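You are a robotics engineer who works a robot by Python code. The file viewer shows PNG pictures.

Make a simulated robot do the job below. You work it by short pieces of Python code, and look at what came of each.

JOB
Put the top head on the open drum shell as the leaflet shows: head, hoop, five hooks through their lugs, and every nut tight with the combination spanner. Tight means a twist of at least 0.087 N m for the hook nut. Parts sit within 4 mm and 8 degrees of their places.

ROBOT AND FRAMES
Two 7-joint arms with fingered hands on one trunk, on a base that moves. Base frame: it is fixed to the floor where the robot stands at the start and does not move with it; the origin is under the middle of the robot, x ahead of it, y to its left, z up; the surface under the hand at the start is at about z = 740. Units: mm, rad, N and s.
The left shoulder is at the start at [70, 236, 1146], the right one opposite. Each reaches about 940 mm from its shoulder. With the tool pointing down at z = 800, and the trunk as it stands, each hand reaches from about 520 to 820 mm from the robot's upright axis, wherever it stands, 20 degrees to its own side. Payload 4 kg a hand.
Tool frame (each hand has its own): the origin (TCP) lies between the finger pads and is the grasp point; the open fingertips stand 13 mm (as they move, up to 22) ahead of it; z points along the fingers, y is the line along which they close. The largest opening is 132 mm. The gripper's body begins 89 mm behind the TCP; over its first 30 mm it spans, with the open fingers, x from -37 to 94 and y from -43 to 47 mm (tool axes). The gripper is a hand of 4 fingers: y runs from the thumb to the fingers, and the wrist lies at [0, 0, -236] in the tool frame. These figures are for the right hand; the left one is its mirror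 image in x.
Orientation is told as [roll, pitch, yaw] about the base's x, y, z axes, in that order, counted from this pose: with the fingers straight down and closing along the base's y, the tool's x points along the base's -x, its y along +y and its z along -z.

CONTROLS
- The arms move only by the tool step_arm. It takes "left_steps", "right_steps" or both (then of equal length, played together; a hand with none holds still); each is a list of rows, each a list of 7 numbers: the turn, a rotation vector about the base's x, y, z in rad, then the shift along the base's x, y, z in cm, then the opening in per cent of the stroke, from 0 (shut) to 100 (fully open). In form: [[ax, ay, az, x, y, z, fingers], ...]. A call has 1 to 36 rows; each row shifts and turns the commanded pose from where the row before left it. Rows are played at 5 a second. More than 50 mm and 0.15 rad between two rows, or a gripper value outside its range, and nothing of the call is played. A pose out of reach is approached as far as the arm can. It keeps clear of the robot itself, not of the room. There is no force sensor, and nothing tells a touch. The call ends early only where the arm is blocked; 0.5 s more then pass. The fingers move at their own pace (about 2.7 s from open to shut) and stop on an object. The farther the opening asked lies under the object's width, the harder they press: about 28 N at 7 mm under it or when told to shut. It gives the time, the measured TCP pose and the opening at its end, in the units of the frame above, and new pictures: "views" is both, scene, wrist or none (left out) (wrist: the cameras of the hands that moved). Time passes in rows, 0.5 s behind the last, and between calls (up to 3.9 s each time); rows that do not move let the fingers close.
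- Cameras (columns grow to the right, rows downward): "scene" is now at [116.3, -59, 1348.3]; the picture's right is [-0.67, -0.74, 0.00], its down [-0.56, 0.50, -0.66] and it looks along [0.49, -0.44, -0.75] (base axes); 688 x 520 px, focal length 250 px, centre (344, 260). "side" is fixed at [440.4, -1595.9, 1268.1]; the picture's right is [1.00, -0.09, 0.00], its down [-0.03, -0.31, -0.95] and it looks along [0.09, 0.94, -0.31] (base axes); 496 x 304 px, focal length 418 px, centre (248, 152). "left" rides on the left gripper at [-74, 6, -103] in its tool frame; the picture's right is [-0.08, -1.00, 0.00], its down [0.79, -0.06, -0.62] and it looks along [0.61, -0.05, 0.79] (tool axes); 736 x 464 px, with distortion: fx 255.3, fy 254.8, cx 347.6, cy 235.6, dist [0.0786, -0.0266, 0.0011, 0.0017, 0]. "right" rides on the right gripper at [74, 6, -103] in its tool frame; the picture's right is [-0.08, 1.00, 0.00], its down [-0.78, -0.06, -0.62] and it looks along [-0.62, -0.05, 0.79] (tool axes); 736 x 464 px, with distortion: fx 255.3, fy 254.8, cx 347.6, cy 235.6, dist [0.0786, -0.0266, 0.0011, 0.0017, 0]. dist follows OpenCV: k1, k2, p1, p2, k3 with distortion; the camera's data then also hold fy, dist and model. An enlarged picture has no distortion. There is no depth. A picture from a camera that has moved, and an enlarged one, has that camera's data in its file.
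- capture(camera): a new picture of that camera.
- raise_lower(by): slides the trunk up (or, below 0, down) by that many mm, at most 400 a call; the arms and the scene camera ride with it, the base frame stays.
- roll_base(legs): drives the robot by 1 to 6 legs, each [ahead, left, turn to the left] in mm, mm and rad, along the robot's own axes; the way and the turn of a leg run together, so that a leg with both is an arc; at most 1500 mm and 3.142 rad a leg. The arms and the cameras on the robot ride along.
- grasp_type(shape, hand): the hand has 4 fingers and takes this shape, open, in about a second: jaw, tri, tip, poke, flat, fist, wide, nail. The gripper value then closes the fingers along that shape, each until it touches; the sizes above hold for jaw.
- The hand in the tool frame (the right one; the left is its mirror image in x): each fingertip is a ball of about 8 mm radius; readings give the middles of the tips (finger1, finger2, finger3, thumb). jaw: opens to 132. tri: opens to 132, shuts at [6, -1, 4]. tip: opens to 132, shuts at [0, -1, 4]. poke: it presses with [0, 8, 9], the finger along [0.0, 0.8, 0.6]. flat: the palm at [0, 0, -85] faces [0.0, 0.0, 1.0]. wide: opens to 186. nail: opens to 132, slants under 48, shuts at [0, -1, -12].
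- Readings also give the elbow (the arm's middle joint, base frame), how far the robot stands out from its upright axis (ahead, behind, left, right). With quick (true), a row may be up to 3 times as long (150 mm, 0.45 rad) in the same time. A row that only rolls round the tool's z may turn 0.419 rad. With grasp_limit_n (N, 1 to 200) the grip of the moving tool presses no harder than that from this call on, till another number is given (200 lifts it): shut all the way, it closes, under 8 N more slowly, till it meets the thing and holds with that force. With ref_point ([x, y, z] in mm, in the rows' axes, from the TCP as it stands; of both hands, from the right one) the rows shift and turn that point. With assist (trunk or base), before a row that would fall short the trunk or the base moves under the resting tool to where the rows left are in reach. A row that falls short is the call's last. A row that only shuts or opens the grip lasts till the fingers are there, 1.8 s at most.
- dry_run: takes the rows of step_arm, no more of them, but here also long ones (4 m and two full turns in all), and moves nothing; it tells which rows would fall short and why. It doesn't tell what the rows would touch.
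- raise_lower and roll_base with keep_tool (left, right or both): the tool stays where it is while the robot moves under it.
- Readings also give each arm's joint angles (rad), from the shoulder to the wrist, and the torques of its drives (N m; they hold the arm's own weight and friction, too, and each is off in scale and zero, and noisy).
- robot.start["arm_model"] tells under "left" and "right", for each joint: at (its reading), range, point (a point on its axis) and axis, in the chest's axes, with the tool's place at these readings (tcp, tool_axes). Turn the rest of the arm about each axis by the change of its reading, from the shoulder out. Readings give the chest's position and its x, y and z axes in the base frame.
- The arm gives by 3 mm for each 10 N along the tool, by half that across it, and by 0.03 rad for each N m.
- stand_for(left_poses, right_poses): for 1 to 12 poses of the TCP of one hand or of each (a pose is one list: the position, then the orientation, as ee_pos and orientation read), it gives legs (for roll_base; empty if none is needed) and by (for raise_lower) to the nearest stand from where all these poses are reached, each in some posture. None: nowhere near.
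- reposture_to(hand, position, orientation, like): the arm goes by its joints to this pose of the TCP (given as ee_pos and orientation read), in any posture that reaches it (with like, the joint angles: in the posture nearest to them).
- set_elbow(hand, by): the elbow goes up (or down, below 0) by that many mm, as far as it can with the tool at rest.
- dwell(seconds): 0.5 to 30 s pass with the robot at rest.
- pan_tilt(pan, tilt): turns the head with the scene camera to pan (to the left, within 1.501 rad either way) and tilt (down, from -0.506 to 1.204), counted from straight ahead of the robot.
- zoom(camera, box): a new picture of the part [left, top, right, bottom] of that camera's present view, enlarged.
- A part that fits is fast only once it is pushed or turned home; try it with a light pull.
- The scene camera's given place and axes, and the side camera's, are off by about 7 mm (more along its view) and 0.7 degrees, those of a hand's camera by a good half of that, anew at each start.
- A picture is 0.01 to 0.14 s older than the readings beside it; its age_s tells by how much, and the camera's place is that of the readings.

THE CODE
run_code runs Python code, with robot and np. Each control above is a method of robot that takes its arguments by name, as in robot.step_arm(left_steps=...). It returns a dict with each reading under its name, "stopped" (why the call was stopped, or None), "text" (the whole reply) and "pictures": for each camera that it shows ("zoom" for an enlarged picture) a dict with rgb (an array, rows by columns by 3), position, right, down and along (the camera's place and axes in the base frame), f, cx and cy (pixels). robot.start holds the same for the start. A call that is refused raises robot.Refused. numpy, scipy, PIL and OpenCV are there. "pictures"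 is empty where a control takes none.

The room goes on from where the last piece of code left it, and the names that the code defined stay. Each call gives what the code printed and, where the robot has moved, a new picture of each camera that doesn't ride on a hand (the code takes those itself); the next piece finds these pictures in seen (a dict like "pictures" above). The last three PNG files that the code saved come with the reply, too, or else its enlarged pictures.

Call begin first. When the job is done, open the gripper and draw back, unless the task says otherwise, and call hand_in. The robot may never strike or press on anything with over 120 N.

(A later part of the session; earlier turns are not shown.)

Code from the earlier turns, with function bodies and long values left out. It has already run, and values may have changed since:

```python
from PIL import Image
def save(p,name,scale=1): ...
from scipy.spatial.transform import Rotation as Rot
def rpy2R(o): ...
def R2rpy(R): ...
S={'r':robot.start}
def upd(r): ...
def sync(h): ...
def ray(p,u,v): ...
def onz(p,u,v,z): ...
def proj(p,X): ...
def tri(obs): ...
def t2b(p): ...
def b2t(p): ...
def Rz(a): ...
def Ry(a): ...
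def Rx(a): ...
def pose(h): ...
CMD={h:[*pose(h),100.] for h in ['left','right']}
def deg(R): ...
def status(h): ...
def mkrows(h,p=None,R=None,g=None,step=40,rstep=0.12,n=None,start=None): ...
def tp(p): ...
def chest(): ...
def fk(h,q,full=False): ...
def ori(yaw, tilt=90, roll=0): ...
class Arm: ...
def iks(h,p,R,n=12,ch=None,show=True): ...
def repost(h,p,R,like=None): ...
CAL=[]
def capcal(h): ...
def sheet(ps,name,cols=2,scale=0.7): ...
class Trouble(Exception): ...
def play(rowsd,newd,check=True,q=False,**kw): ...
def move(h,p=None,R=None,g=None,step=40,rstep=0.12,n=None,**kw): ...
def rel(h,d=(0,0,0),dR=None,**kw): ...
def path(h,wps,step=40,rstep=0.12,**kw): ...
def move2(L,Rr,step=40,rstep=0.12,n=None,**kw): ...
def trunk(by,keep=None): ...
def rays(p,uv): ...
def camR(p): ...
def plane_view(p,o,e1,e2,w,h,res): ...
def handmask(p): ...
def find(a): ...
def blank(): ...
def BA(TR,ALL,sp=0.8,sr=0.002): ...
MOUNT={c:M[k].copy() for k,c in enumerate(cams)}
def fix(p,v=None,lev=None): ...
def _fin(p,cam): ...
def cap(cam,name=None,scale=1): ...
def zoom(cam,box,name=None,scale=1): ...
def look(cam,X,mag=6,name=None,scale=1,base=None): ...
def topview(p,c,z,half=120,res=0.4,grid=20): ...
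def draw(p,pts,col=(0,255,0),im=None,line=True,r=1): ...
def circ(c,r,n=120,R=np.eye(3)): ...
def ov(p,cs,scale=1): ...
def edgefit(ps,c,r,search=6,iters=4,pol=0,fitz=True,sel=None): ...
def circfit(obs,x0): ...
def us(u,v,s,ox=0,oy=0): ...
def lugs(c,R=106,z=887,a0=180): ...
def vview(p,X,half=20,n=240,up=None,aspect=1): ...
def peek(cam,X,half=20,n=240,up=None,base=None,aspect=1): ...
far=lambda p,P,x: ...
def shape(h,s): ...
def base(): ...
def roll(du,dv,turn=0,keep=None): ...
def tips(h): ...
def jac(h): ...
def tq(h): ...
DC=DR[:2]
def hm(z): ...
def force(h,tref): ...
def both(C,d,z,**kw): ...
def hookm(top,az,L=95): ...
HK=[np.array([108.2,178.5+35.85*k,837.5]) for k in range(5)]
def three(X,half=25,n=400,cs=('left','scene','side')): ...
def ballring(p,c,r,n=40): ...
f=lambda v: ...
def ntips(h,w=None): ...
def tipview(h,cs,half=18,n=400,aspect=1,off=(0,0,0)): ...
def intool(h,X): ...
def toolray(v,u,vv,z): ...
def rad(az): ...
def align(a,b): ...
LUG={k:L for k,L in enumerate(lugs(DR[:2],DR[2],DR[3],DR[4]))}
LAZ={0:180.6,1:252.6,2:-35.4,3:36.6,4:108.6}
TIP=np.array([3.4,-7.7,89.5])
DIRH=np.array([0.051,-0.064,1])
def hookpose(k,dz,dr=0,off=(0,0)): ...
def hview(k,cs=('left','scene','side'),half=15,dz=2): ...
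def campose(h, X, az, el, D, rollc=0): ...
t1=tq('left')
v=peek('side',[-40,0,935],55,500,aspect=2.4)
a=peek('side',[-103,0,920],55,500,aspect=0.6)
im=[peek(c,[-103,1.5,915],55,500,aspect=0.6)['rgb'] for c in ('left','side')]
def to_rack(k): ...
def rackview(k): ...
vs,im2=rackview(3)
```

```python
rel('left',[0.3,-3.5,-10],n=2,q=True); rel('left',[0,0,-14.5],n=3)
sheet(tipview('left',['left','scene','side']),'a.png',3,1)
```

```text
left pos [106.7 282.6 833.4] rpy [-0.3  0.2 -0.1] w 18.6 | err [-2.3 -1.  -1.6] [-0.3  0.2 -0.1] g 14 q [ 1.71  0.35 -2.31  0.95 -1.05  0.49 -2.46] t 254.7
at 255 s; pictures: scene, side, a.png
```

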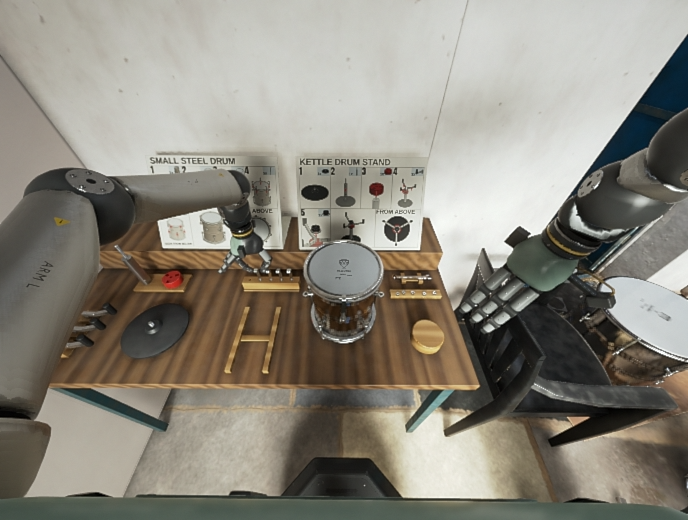

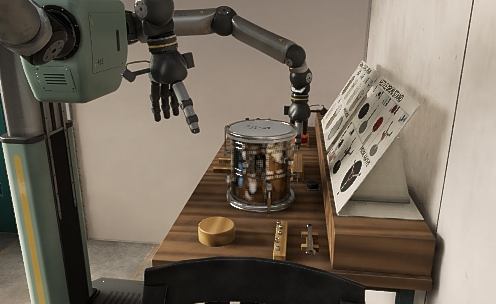

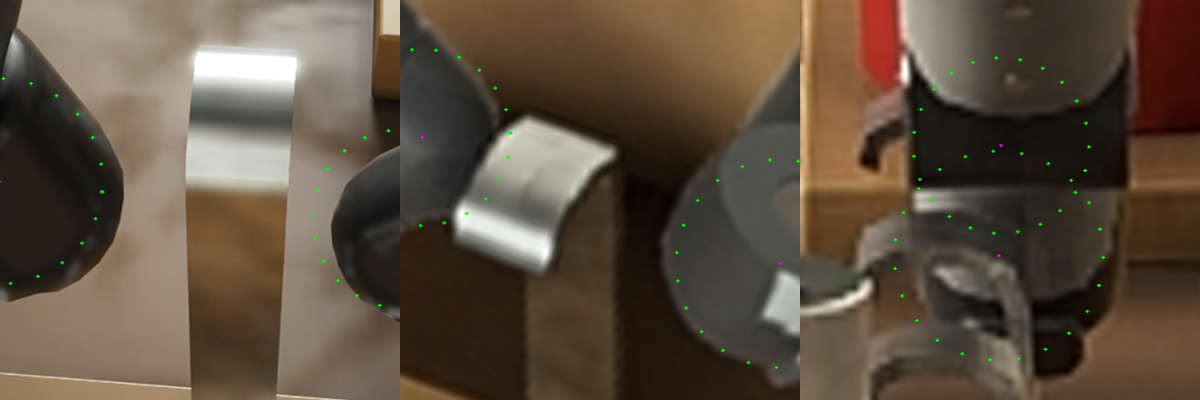

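```python
MT={}
for h in ['left','right']:
    ps=[p for p in CAL if p['cam']==h]; c=np.array([p['tcp'][1].T@(p['position']-p['tcp'][0]) for p in ps]); Rm=Rot.from_matrix([p['tcp'][1].T@camR(p) for p in ps]).mean().as_matrix()
    print(h,c.mean(0),c.std(0)); m=MOUNT[h]; MT[h]=(c.mean(0)+Rm@m[3:],Rm@Rot.from_rotvec(m[:3]).as_matrix()); print(MT[h][0])
def _fin(p,cam):
    p=tp(p); p['cam']=cam; p['cx']-=.5; p['cy']-=.5; p=fix(p)
    if cam in('left','right'):
        tp_,tR=pose(cam); p['tcp']=(tp_,tR); p['pos_cam']=p['position']; p['position']=tp_+tR@MT[cam][0]; p['right'],p['down'],p['along']=(tR@MT[cam][1]).T
    return p
rel('left',[-0.5,0.7,0],n=1,q=True)
def pinch_lift():
    move('left',g=0,grasp_limit_n=5,q=True); move('left',n=4,q=True); w=S['r']['left_grip_width']; print('w',w,S['r']['left_fingertips'])
    im=tipview('left',['left'])
    if w<4: return im,None
    rel('left',[0,0,40],step=6,q=True); rel('left',[0,0,50],step=12)
    p,R=pose('left'); vs=[peek(c,p+[0,0,-45],60,600,aspect=0.5) for c in ['left','scene','side']]
    return im,vs
im,vs=pinch_lift()
if vs: Image.fromarray(np.hstack([v['rgb'] for v in vs]+[np.vstack([im[0],np.zeros((200,400,3),np.uint8)])])).save('a.png')
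else: sheet(im,'a.png',1,1)
```

```text
left [ -74.282    5.42  -103.045] [0.695 0.798 0.766]
[ -79.857    4.441 -103.47 ]
right [  73.08     5.819 -103.702] [1.004 1.655 1.062]
[  72.184    1.9   -100.798]
w 4.4 [[-22.5, 82.2, 2.0], [0.3, 9.8, 6.0], [23.1, 86.4, 1.5], [-0.3, -12.1, 3.9]]
left pos [106.6 284.7 924.2] rpy [-0.2  0.2 -0.1] w 4.3 | err [-1.9  0.5 -0.8] [-0.2  0.2 -0.1] g 0 q [ 1.87  0.37 -2.3   1.02 -1.17  0.56 -2.49] t 260.8
at 261 s; pictures: scene, side, a.png
```

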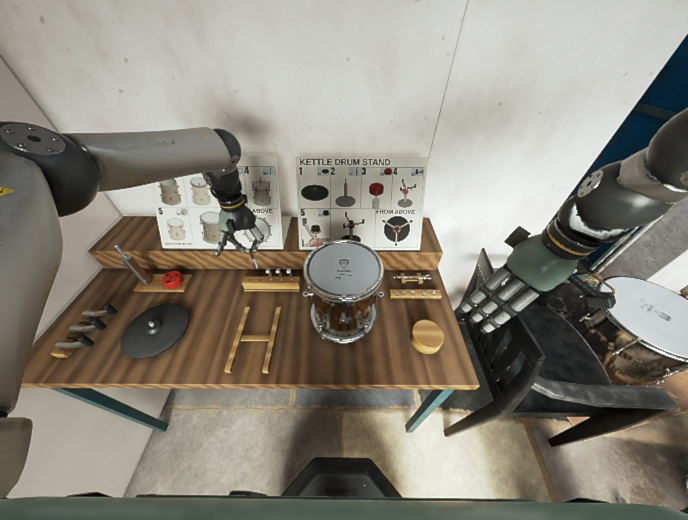

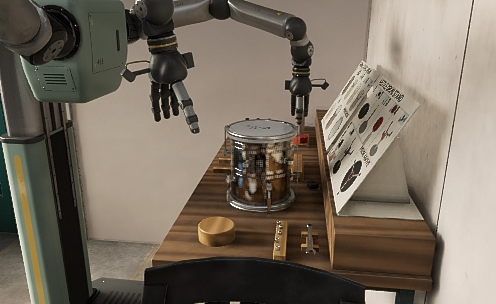

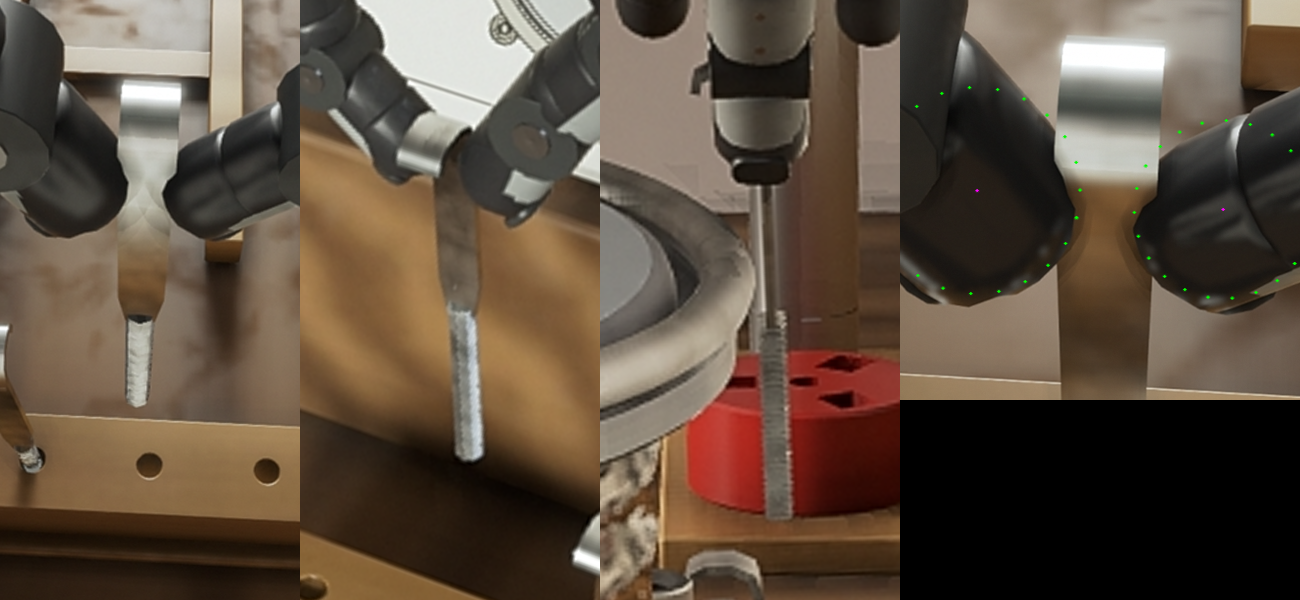

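```python
def sethook(vs,tp_,rt):
    global TIP,DIRH
    A,e1=tri([(v,*uv) for v,uv in zip(vs,tp_)]); B,e2=tri([(v,*uv) for v,uv in zip(vs,rt)])
    TIP=intool('left',A); B=intool('left',B); G=np.array([-1.5,-1.5,4.]); DIRH=(TIP-B)/np.linalg.norm(TIP-B)+(TIP-G)/np.linalg.norm(TIP-G); DIRH/=DIRH[2]; print(TIP,B,DIRH,e1,e2)
sethook(vs,[(137,401),(169,457),(179,516)],[(140,316),(162,311),(174,313)])
def to_lug(k,via):
    move('left',[CMD['left'][0][0],CMD['left'][0][1],1040],step=25,q=True)
    for w in via: move('left',*w,step=25,q=True)
    move('left',*hookpose(k,40,25),step=20,q=True); move('left',*hookpose(k,10,4),step=10,q=True); move('left',*hookpose(k,5,0),n=4)
def hview(k,cs=('left','scene','side'),half=12,dz=2):
    p,R=pose('left'); vs=[peek(c,LUG[k]+[0,0,dz],half,400) for c in cs]; t=p+R@TIP
    print('tip over lug',t-LUG[k],'expected px offset',[(proj(v,LUG[k]+[0,0,t[2]-LUG[k][2]])-proj(v,LUG[k]))[0].round(0) for v in vs])
    return vs,[ov(v,[circ(LUG[k],4.85,16),[t]]) for v in vs]
to_lug(3,[])
vs,im=hview(3,('left','side')); sheet(im,'a.png',3,1)
```

```text
[-4.835 -2.366 90.09 ] [-3.302 -1.507 48.046] [-0.038 -0.015  1.   ] [0.55  1.227 1.535] [0.819 1.461 1.877]
left pos [ 86.5  66.7 982.9] rpy [ 1.   2.  36.4] w 4.3 | err [-0.5  0.8 -0.9] [ 0.2 -0.1 -0.2] g 0 q [ 1.94 -0.03 -2.23  0.92 -1.27  0.73 -1.59] t 267.3
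tip over lug [-0.4    1.025  4.077] expected px offset [array([  0., -27.]), array([  0., -65.])]
at 267 s; pictures: scene, side, a.png
```

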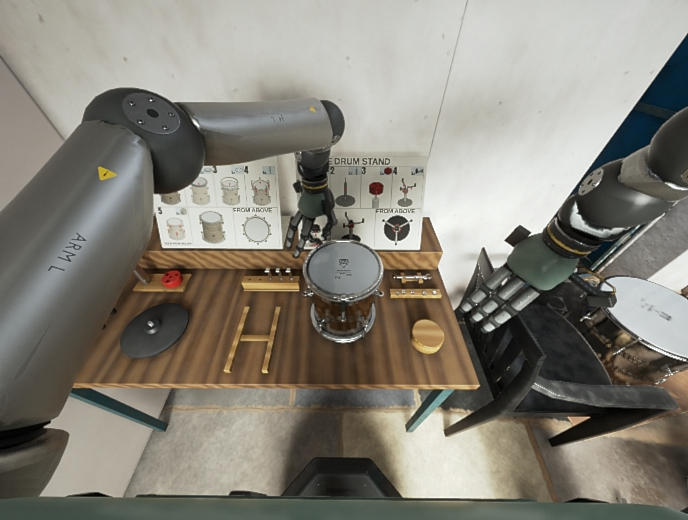

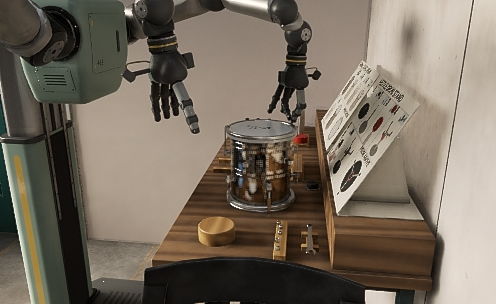

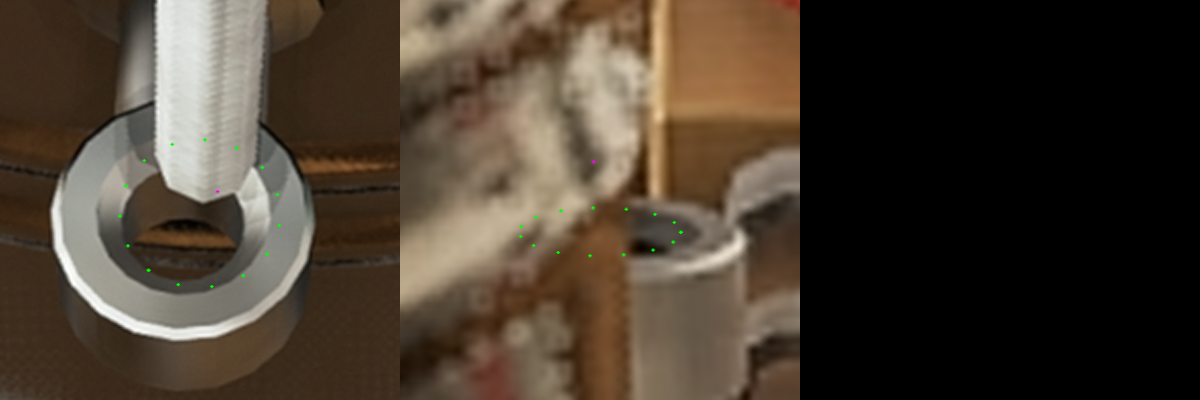

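```python
def tang(az): return rad(az+90)
def nudge(k,dr,dt,dz=0,n=2): rel('left',dr*rad(LAZ[k])+dt*tang(LAZ[k])+[0,0,dz],n=n,q=True)
nudge(3,2.0,-1.3,-1); nudge(3,0,0,-2.5)
vs,im=hview(3,('left',)); sheet(im,'a.png',1,1)
```

```text
tip over lug [0.699 0.249 0.977] expected px offset [array([ 0., -6.])]
at 269 s; pictures: scene, side, a.png
```

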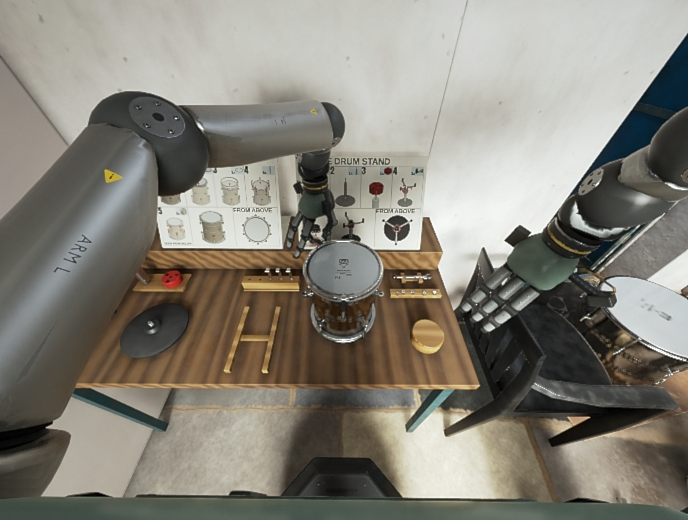

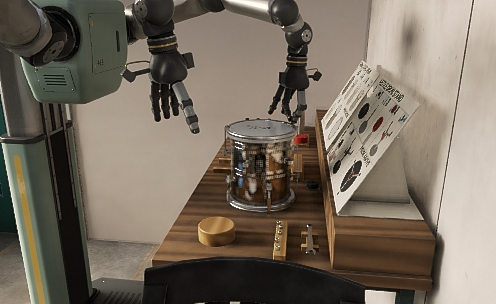

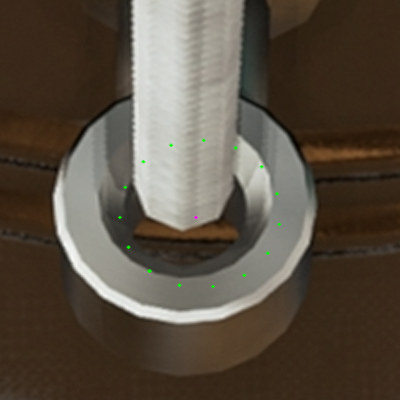

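```python
nudge(3,0.7,0,0,n=1); nudge(3,0,0,-9.3,n=6); status('left')
def insview(k):
    vs,im=hview(k,('left',)); return im+[peek('left',LUG[k]+[0,0,60],35,400)['rgb']]
sheet(insview(3),'a.png',2,1)
```

```text
left pos [ 88.4  68.  970.8] rpy [ 0.9  2.  36.4] w 4.4 | err [-1.5  1.5 -0.2] [ 0.1 -0.1 -0.2] g 0 q [ 1.92 -0.03 -2.24  0.9  -1.25  0.72 -1.59] t 271.0
tip over lug [ 1.675  2.147 -8.021] expected px offset [array([ 0., 54.])]
at 271 s; pictures: scene, side, a.png
```

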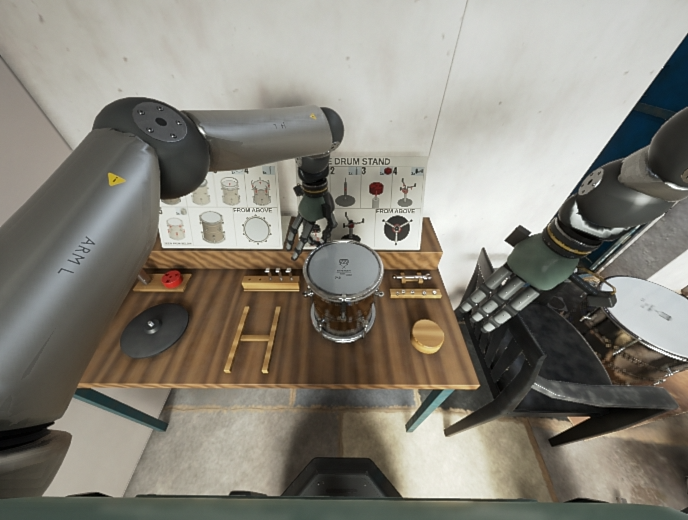

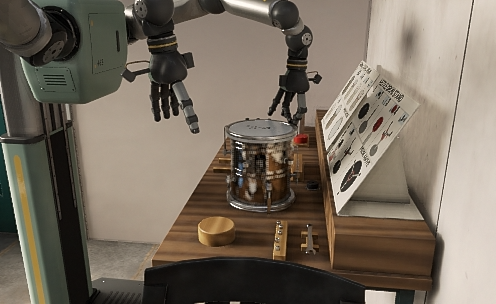

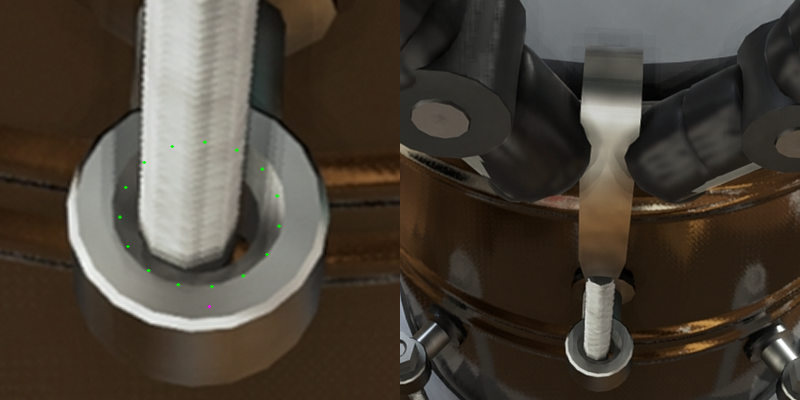

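```python
p,R=pose('left')
v=peek('left',p+R@[-3,-1.5,25],28,600); v2=peek('side',LUG[3]+[0,0,40],50,600,aspect=0.6)
sheet([ov(v,[[p+R@[-3.3,-1.5,48],p+R@[-2.5,-1,1]],circ(p+R@[-3.3,-1.5,48],3,12)]),v2]+tipview('left',['left']),'a.png',3,1)
```

```text
at 271 s; pictures: a.png
```

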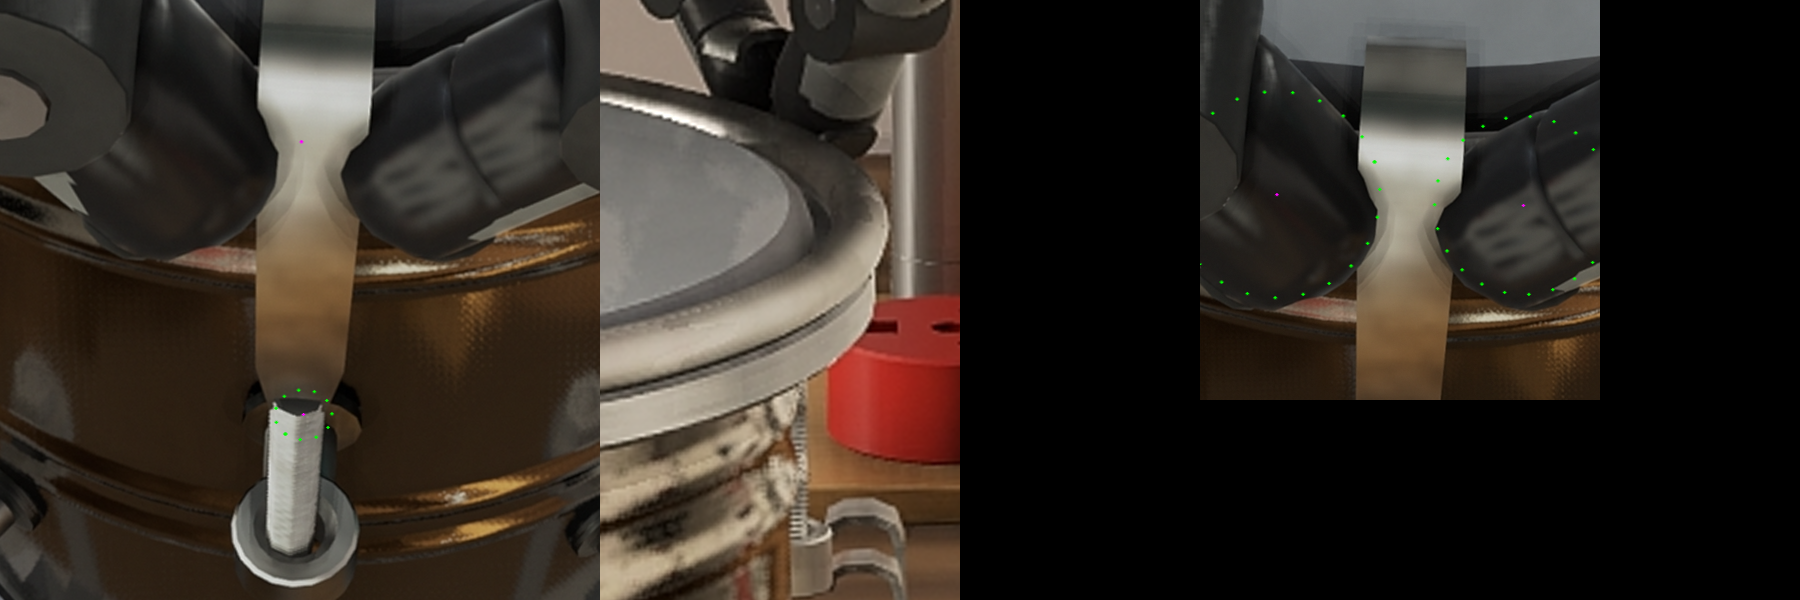

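```python
def release(k):
    move('left',g=9,q=True); move('left',n=2,q=True); move('left',g=14,n=1,q=True); nudge(k,2,0,30,n=3)
    im=[peek(c,LUG[k]+[0,0,30],55,400,aspect=0.7)['rgb'] for c in ('left','side','scene')]; nudge(k,10,0,40,n=2); return im
def to_rack(k,via=()):
    for w in via: move('left',*w,q=True)
    move('left',[70,HK[k][1],1020],ori(0),g=14,q=True); move('left',HK[k]+[0.3,-1.5,22],step=25,q=True); rel('left',[0,0,-12],n=2)
nudge(3,-1.5,0,0); im=release(3); sheet(im,'a.png',3,1)
to_rack(2); vs,im2=rackview(2); sheet(im2,'b.png',3,1)
```

```text
left pos [106.4 249.9 845.8] rpy [-0.1  0.2  0.1] w 18.8 | err [-2.1  1.2 -1.7] [-0.1  0.2  0.1] g 14 q [ 1.72  0.32 -2.26  0.97 -1.1   0.47 -2.42] t 283.1
at 283 s; pictures: scene, side, a.png, b.png
```

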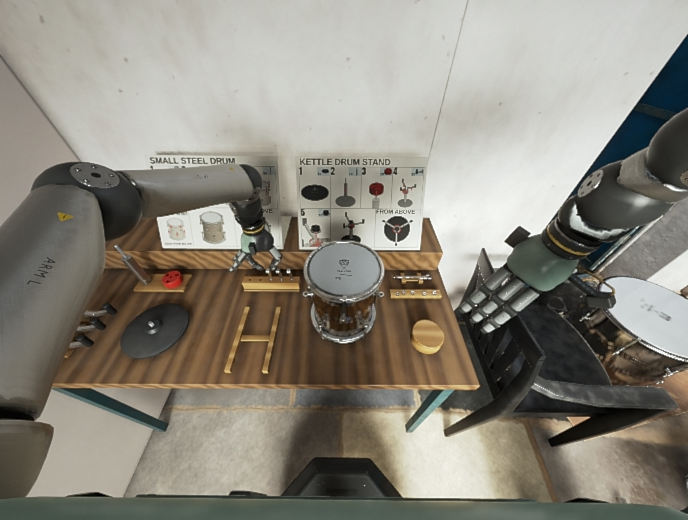

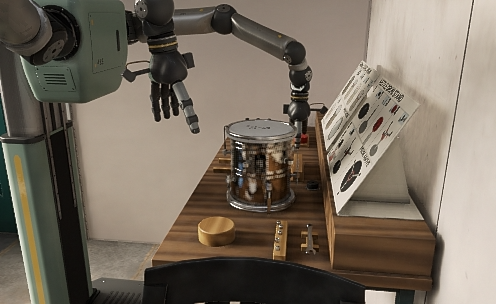

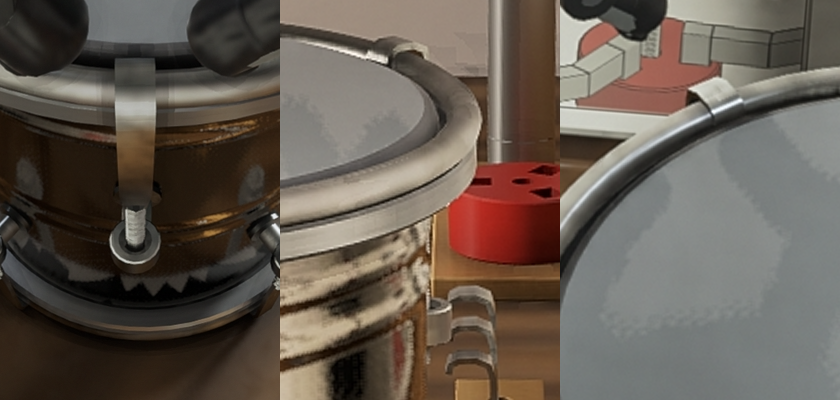

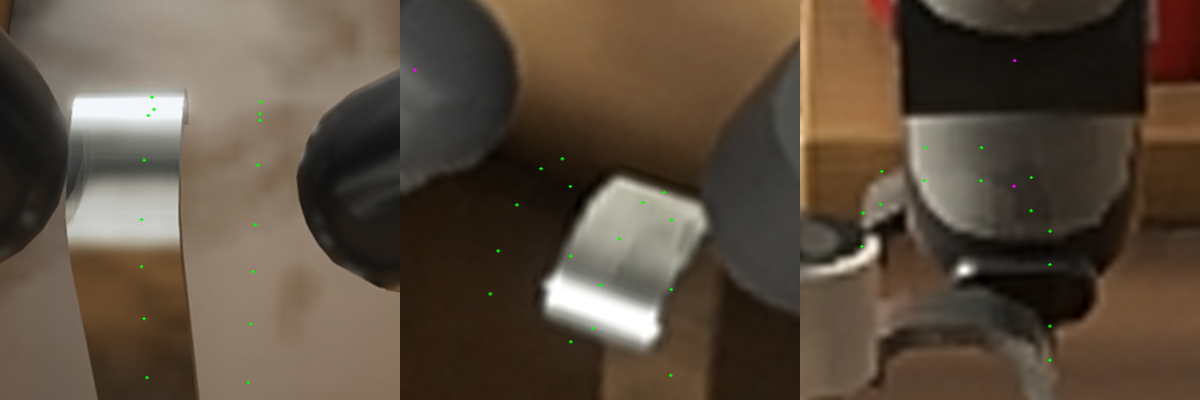

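```python
rel('left',[0.5,-4.4,0],Rx(3),n=2,q=True); rel('left',[0,0.3,-12.5],n=3)
sheet(tipview('left',['left','scene','side']),'a.png',3,1)
```

```text
left pos [106.5 246.2 835.2] rpy [3.  0.1 0.1] w 18.7 | err [-2.5  1.6  0.2] [-0.   0.1  0.1] g 14 q [ 1.7   0.27 -2.28  0.94 -1.1   0.44 -2.4 ] t 285.2
at 285 s; pictures: scene, side, a.png
```

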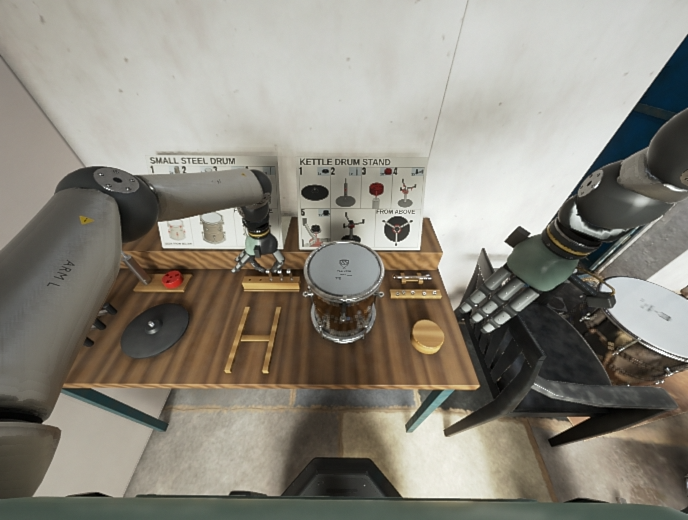

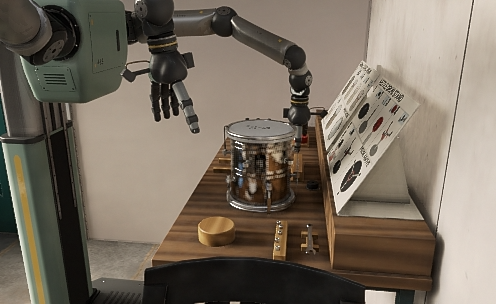

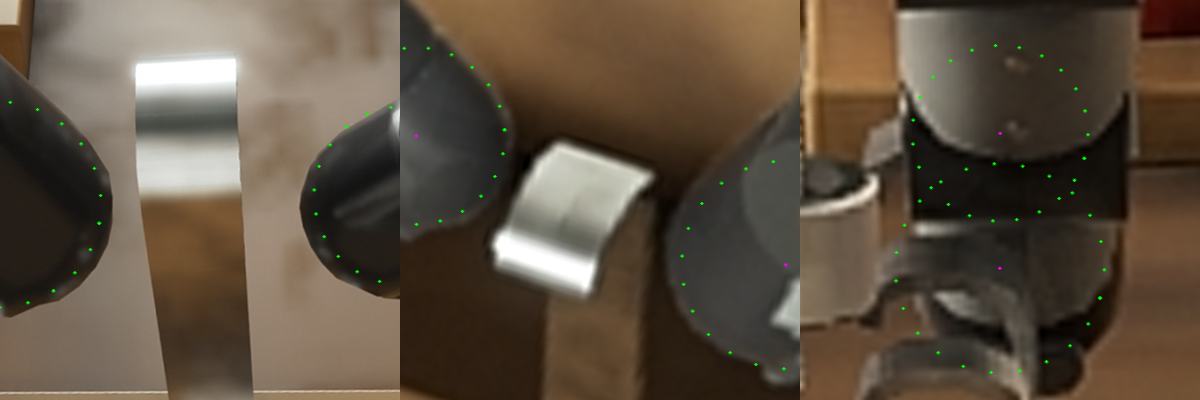

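```python
rel('left',[0.4,-1.4,0],n=1,q=True)
def pinch_lift(side=0):
    move('left',g=0,grasp_limit_n=5,q=True); move('left',n=4,q=True); w=S['r']['left_grip_width']; print('w',w,S['r']['left_fingertips'])
    im=tipview('left',['left'])
    if w<3.5: sheet(im,'a.png',1,1); return None
    rel('left',[0,side,35],step=6,q=True); rel('left',[0,0,55],step=12,q=True); move('left',[105,290,930],step=15)
    p,R=pose('left'); vs=[peek(c,p+[0,0,-45],60,600,aspect=0.5) for c in ['left','scene','side']]
    Image.fromarray(np.hstack([v['rgb'] for v in vs]+[np.vstack([im[0],np.zeros((200,400,3),np.uint8)])])).save('a.png')
    return vs
vs=pinch_lift(-2)
```

```text
w 5.1 [[-22.6, 84.5, 1.3], [0.6, 11.2, 4.7], [22.6, 90.1, -2.2], [-0.6, -10.0, 4.0]]
left pos [103.4 290.2 929.1] rpy [ 3.  0. -0.] w 5.1 | err [-1.6  0.2 -0.9] [ 0. -0. -0.] g 0 q [ 1.88  0.37 -2.29  1.04 -1.22  0.51 -2.49] t 292.7
at 293 s; pictures: scene, side, a.png
```

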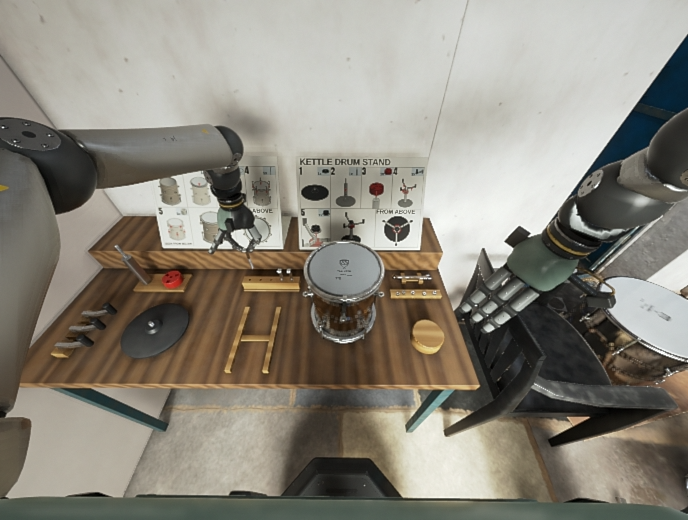

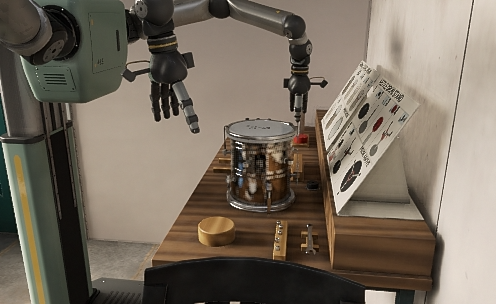

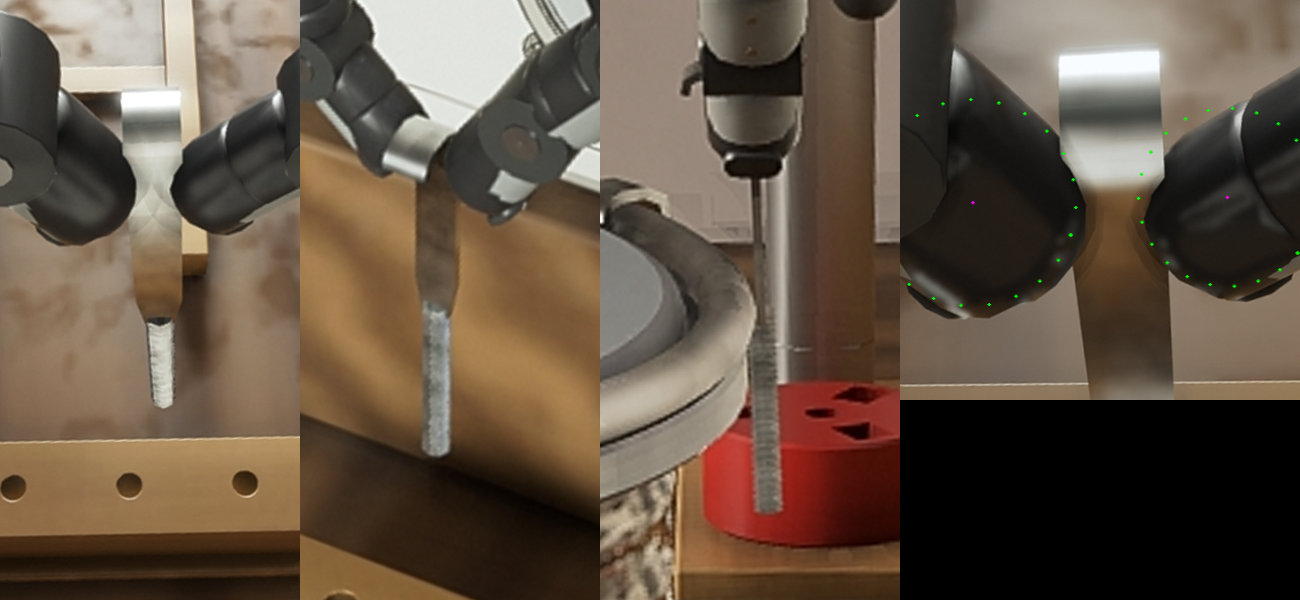

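```python
sethook(vs,[(162,399),(136,451),(168,510)],[(159,314),(136,306),(162,307)])
for w in [([100,120,1072],ori(0)),([100,-60,1072],ori(-30)),hookpose(2,90,20),hookpose(2,40,20),hookpose(2,-8,0)]: print(w[0]); iks('left',*w,n=1)
```

```text
[-3.078 -0.999 90.668] [-1.585  0.197 48.111] [-0.027 -0.011  1.   ] [0.801 1.116 0.842] [0.855 1.356 1.159]
[100, 120, 1072]
  q [ 2.14 -0.01 -2.46  0.95 -1.17  0.96 -2.24] margin 0.10 elbow [-195.  215. 1390.] (from current)
[100, -60, 1072]
[ 105.824  -70.131 1069.315]
[ 105.824  -70.131 1019.315]
[ 89.521 -58.545 971.315]
at 293 s; pictures: none, as the robot has not moved
```

```python
for c in [[-540,-130,1226],[-540,-150,1280],[-570,-200,1260]]:
    print(c)
    for w in [([100,60,1072],ori(0)),([100,-60,1072],ori(-30)),hookpose(2,40,20),hookpose(2,-8,0),hookpose(1,90,20),hookpose(1,-8,0)]:
        o=iks('left',*w,n=3,ch=(np.array(c,float),np.eye(3)),show=False); print('  ',np.round(w[0]),[(x[0].round(2),round(float(x[1]),2)) for x in o[:1]])
```

```text
[-540, -130, 1226]
   [ 100   60 1072] [(array([ 2.19,  0.23, -2.34,  1.19, -1.24,  0.77, -2.29]), 0.22)]
   [ 100  -60 1072] [(array([ 2.2 , -0.04, -2.42,  1.11, -1.05,  0.94, -2.55]), 0.14)]
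   [ 106.  -70. 1019.] [(array([ 2.1 , -0.08, -2.44,  1.06, -1.02,  0.89, -2.61]), 0.12)]
   [ 90. -59. 971.] [(array([ 2.02,  0.02, -2.32,  1.18, -1.07,  0.69, -2.61]), 0.24)]
   [ -34. -117. 1069.] [(array([ 2.2 ,  0.14, -1.95,  1.63, -1.28,  0.59,  2.72]), 0.19)]
   [-28. -98. 971.] [(array([ 1.98,  0.2 , -1.94,  1.68, -1.27,  0.35,  2.72]), 0.2)]
[-540, -150, 1280]
   [ 100   60 1072] [(array([ 2.08,  0.32, -2.27,  1.23, -1.24,  0.62, -2.3 ]), 0.23)]
   [ 100  -60 1072] [(array([ 2.1 ,  0.05, -2.34,  1.17, -1.09,  0.76, -2.57]), 0.23)]
   [ 106.  -70. 1019.] [(array([ 1.99, -0.01, -2.37,  1.09, -1.05,  0.74, -2.65]), 0.19)]
   [ 90. -59. 971.] [(array([ 1.91,  0.08, -2.29,  1.19, -1.07,  0.57, -2.64]), 0.28)]
   [ -34. -117. 1069.] []
   [-28. -98. 971.] []
[-570, -200, 1260]
   [ 100   60 1072] [(array([ 2.08,  0.27, -2.42,  1.02, -1.24,  0.78, -2.48]), 0.14)]
   [ 100  -60 1072] [(array([ 2.12,  0.05, -2.49,  1.05, -1.04,  0.9 , -2.68]), 0.07)]
   [ 106.  -70. 1019.] [(array([ 2.02, -0.  , -2.52,  0.99, -0.99,  0.87, -2.74]), 0.04)]
   [ 90. -59. 971.] [(array([ 1.94,  0.09, -2.4 ,  1.09, -1.04,  0.68, -2.75]), 0.16)]
   [ -34. -117. 1069.] [(array([ 2.14,  0.28, -2.02,  1.65, -1.28,  0.5 ,  2.58]), 0.19)]
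   [-28. -98. 971.] []
at 293 s; pictures: none, as the robot has not moved
```

```python
move('left',[70,230,1075],ori(0),step=20,q=True)
roll(30,-133)
move('left',[100,-60,1072],ori(-30),step=20,q=True)
move('left',*hookpose(2,92,20),step=20,q=True)
move('left',*hookpose(2,40,20),step=20,q=True); move('left',*hookpose(2,10,5),step=10,q=True); move('left',*hookpose(2,4,1),n=4)
vs,im=hview(2,('left','side')); sheet(im,'a.png',2,1)
```

```text
base (array([-541.794, -129.404]), np.float64(-0.14323944878270595))
left pos [  97.4   96.4 1073.9] rpy [0.1 0.2 0.1] w 5.1 | err [0. 0. 0.] [0. 0. 0.] g 0 q [ 2.19  0.34 -2.28  1.22 -1.34  0.7  -2.39] t 296.9
right pos [-119.3 -424.9 1050.7] rpy [  0.1 -10.   40. ] w 132.1 | err [0. 0. 0.] [0. 0. 0.] g 100 q [ 2.45  1.16 -2.11  2.29 -1.4   0.37  0.41] t 296.9
left pos [ 89.7 -59.4 983.7] rpy [  0.5   1.7 -35.3] w 5.4 | err [-0.6 -0.3  0.4] [-0.   0.2  0.1] g 0 q [ 2.04  0.05 -2.27  1.2  -1.13  0.67 -2.63] t 303.0
tip over lug [-0.113 -0.885  4.384] expected px offset [array([  0., -29.]), array([  0., -69.])]
at 303 s; pictures: scene, side, a.png
```

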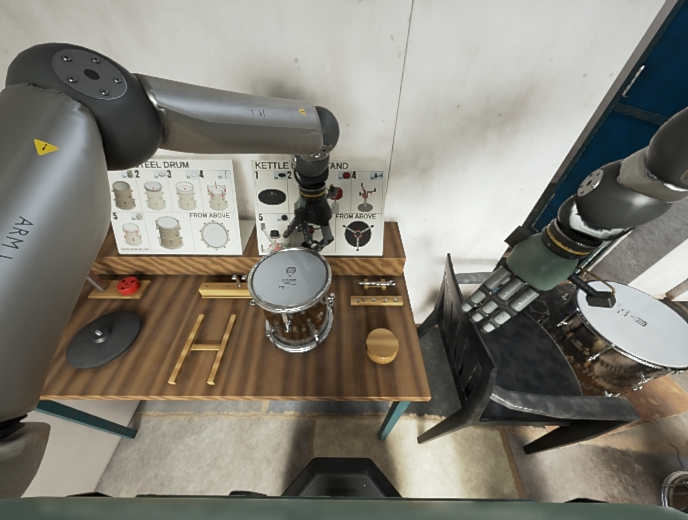

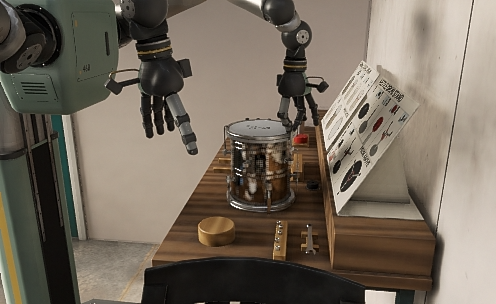

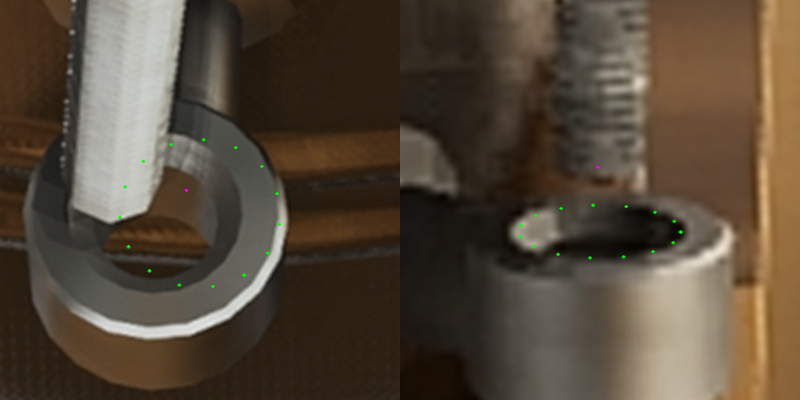

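```python
nudge(2,-0.5,2.4,-1); nudge(2,0,0,-2)
vs,im=hview(2,('left','side')); sheet(im,'a.png',2,1); print(S['r']['left_grip_width'])
```

```text
tip over lug [1.462 2.091 1.384] expected px offset [array([ 0., -9.]), array([  0., -22.])]
5.4
at 305 s; pictures: scene, side, a.png
```

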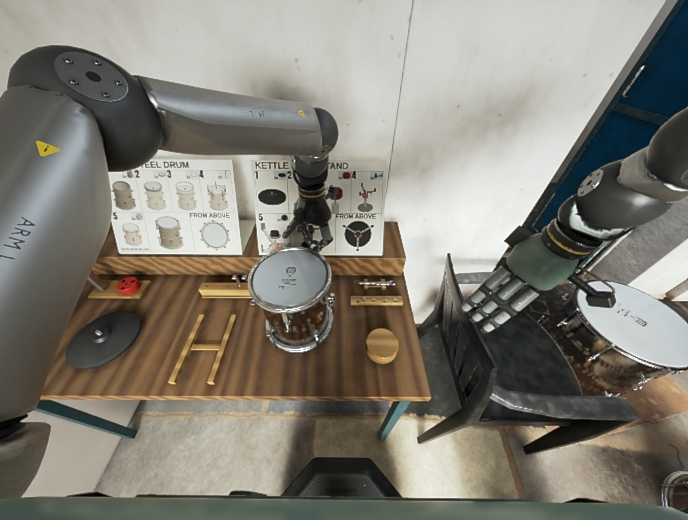

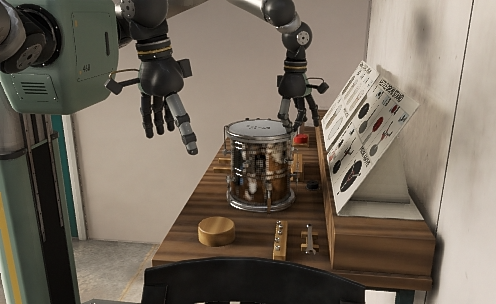

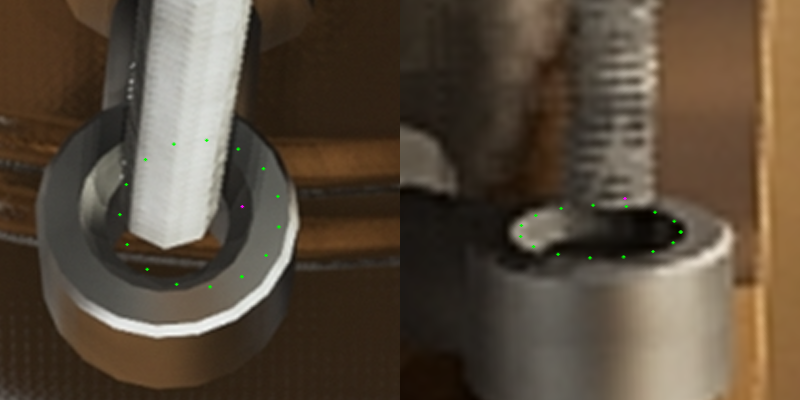

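```python
nudge(2,-0.4,0,0,n=1); nudge(2,0,0,-9.5,n=6); status('left')
sheet(insview(2)+[peek('side',LUG[2]+[0,0,15],30,400)['rgb']],'a.png',3,1)
```

```text
left pos [ 89.1 -57.9 978.1] rpy [  0.4   1.3 -35.3] w 6.1 | err [-1.8 -1.2  7.3] [-0.3 -0.1  0.1] g 0 q [ 2.03  0.05 -2.28  1.19 -1.12  0.67 -2.64] t 306.4
tip over lug [-0.25   0.115 -1.21 ] expected px offset [array([0., 8.])]
at 306 s; pictures: scene, side, a.png
```

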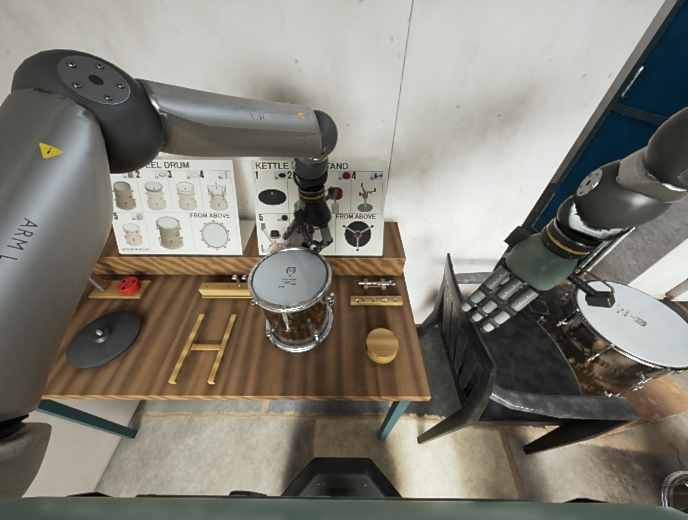

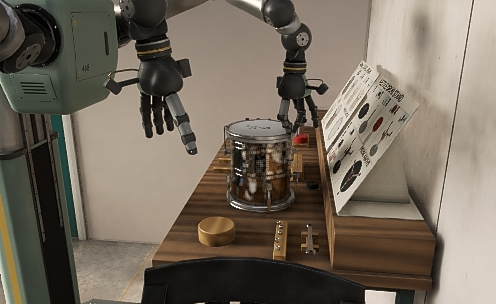

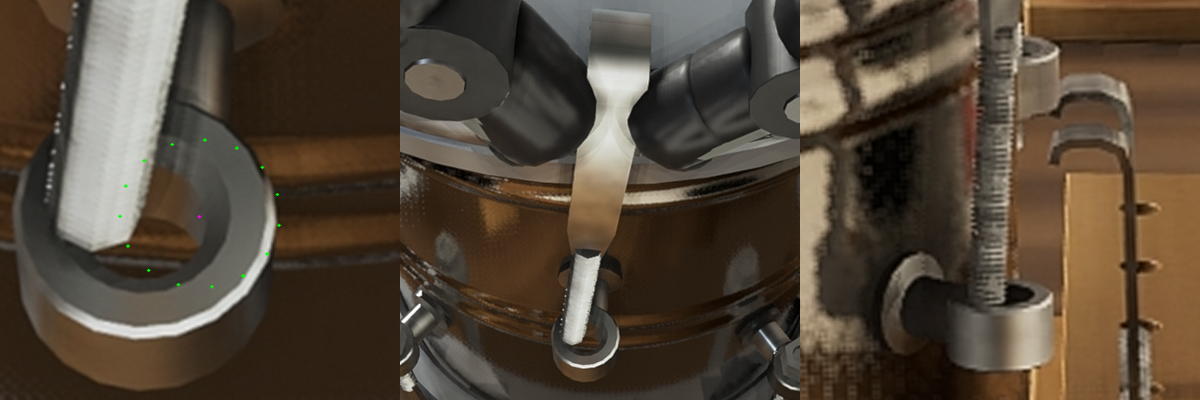

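```python
nudge(2,0,0,10,n=5); move('left',n=3)
vs,im=hview(2,('left','side')); sheet(im+tipview('left',['left']),'a.png',3,1); print(S['r']['left_fingertips'])
```

```text
left pos [ 90.2 -56.6 981.3] rpy [  0.7   1.7 -35.3] w 5.0 | err [-0.8  0.   0.5] [0.2 0.1 0.1] g 0 q [ 2.04  0.05 -2.27  1.2  -1.13  0.67 -2.64] t 308.4
tip over lug [0.466 2.168 1.984] expected px offset [array([  0., -13.]), array([  0., -31.])]
[[-23.1, 81.8, 0.6], [0.0, 12.4, 4.9], [22.6, 90.1, -2.2], [0.0, -11.1, 3.8]]
at 308 s; pictures: scene, side, a.png
```

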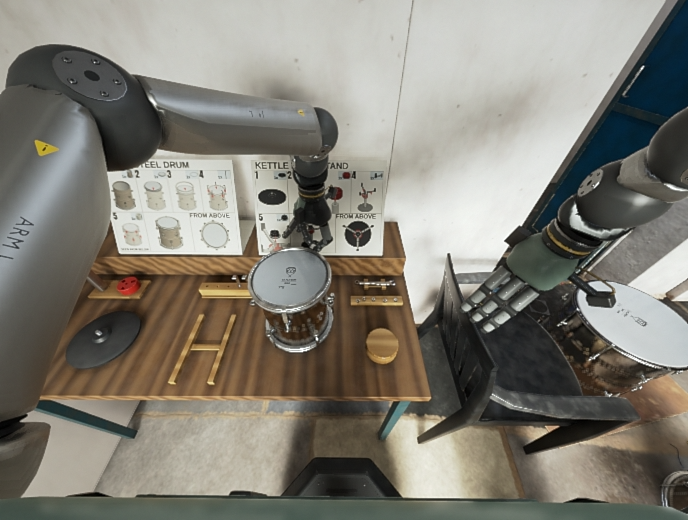

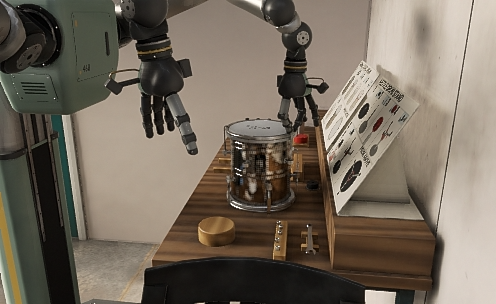

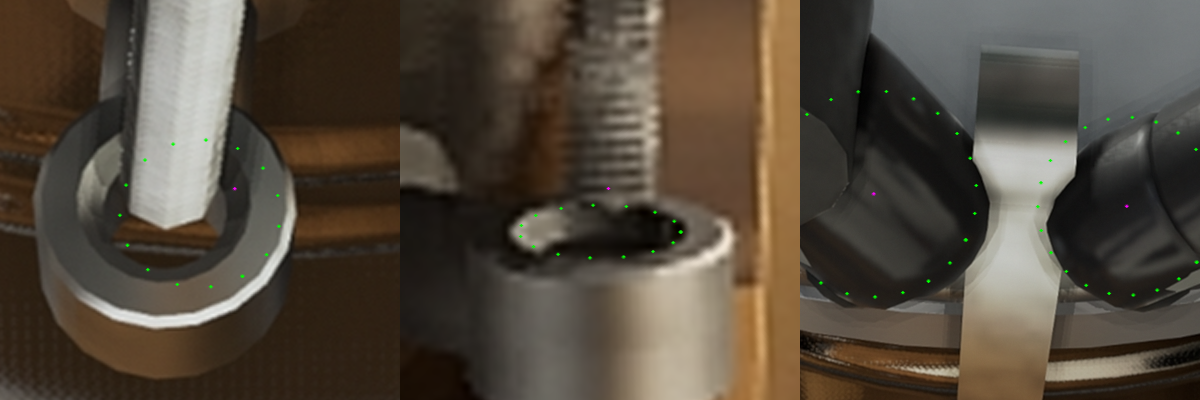

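```python
def rot_about(h,X,axis,ang,**kw):
    dR=Rot.from_rotvec(np.array(axis)*np.radians(ang)).as_matrix(); X=np.array(X,float); return move(h,X+dR@(CMD[h][0]-X),dR@CMD[h][1],**kw)
def insert(k,Rwant=107.6):
    Rn=np.linalg.norm(pose('left')[0][:2]-DC); a=np.degrees((Rwant-Rn)/91); print('R',Rn,'tilt',a)
    if a>0.2: rot_about('left',LUG[k],tang(LAZ[k]),a,n=2,q=True)
    im=hview(k,('left',))[1]; t1=tq('left')
    while CMD['left'][0][2]>971.5:
        nudge(k,0,0,-2,n=2); p=pose('left')[0]; print(p,'R',np.linalg.norm(p[:2]-DC).round(1),'lag',(p-CMD['left'][0])[2].round(1),force('left',t1).round(1))
        if (p-CMD['left'][0])[2]>2.8: break
    sheet(im+insview(k)+[peek('side',LUG[k]+[0,0,15],30,400)['rgb']],'a.png',4,0.8)
nudge(2,0.3,-0.2,0,n=1); insert(2)
```

```text
R 105.00198866779854 tilt 1.6357701589264138
tip over lug [1.308 0.866 1.391] expected px offset [array([  0., -10.])]
[ 92.258 -57.584 978.3  ] R 107.3 lag -0.5 [-0.7  0.7 -1.7]
[ 93.694 -58.488 977.4  ] R 109.0 lag 0.6 [-0.6  0.7 -0.2]
[ 92.918 -59.587 975.   ] R 109.0 lag 0.2 [0.6 0.1 1. ]
[ 92.905 -56.821 973.4  ] R 107.4 lag 0.6 [ 0.5 -0.1 -0.4]
[ 93.171 -57.992 971.5  ] R 108.3 lag 0.7 [ 0.9 -0.1  1. ]
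tip over lug [ 1.819  1.165 -7.808] expected px offset [array([ 0., 54.])]
at 313 s; pictures: scene, side, a.png
```

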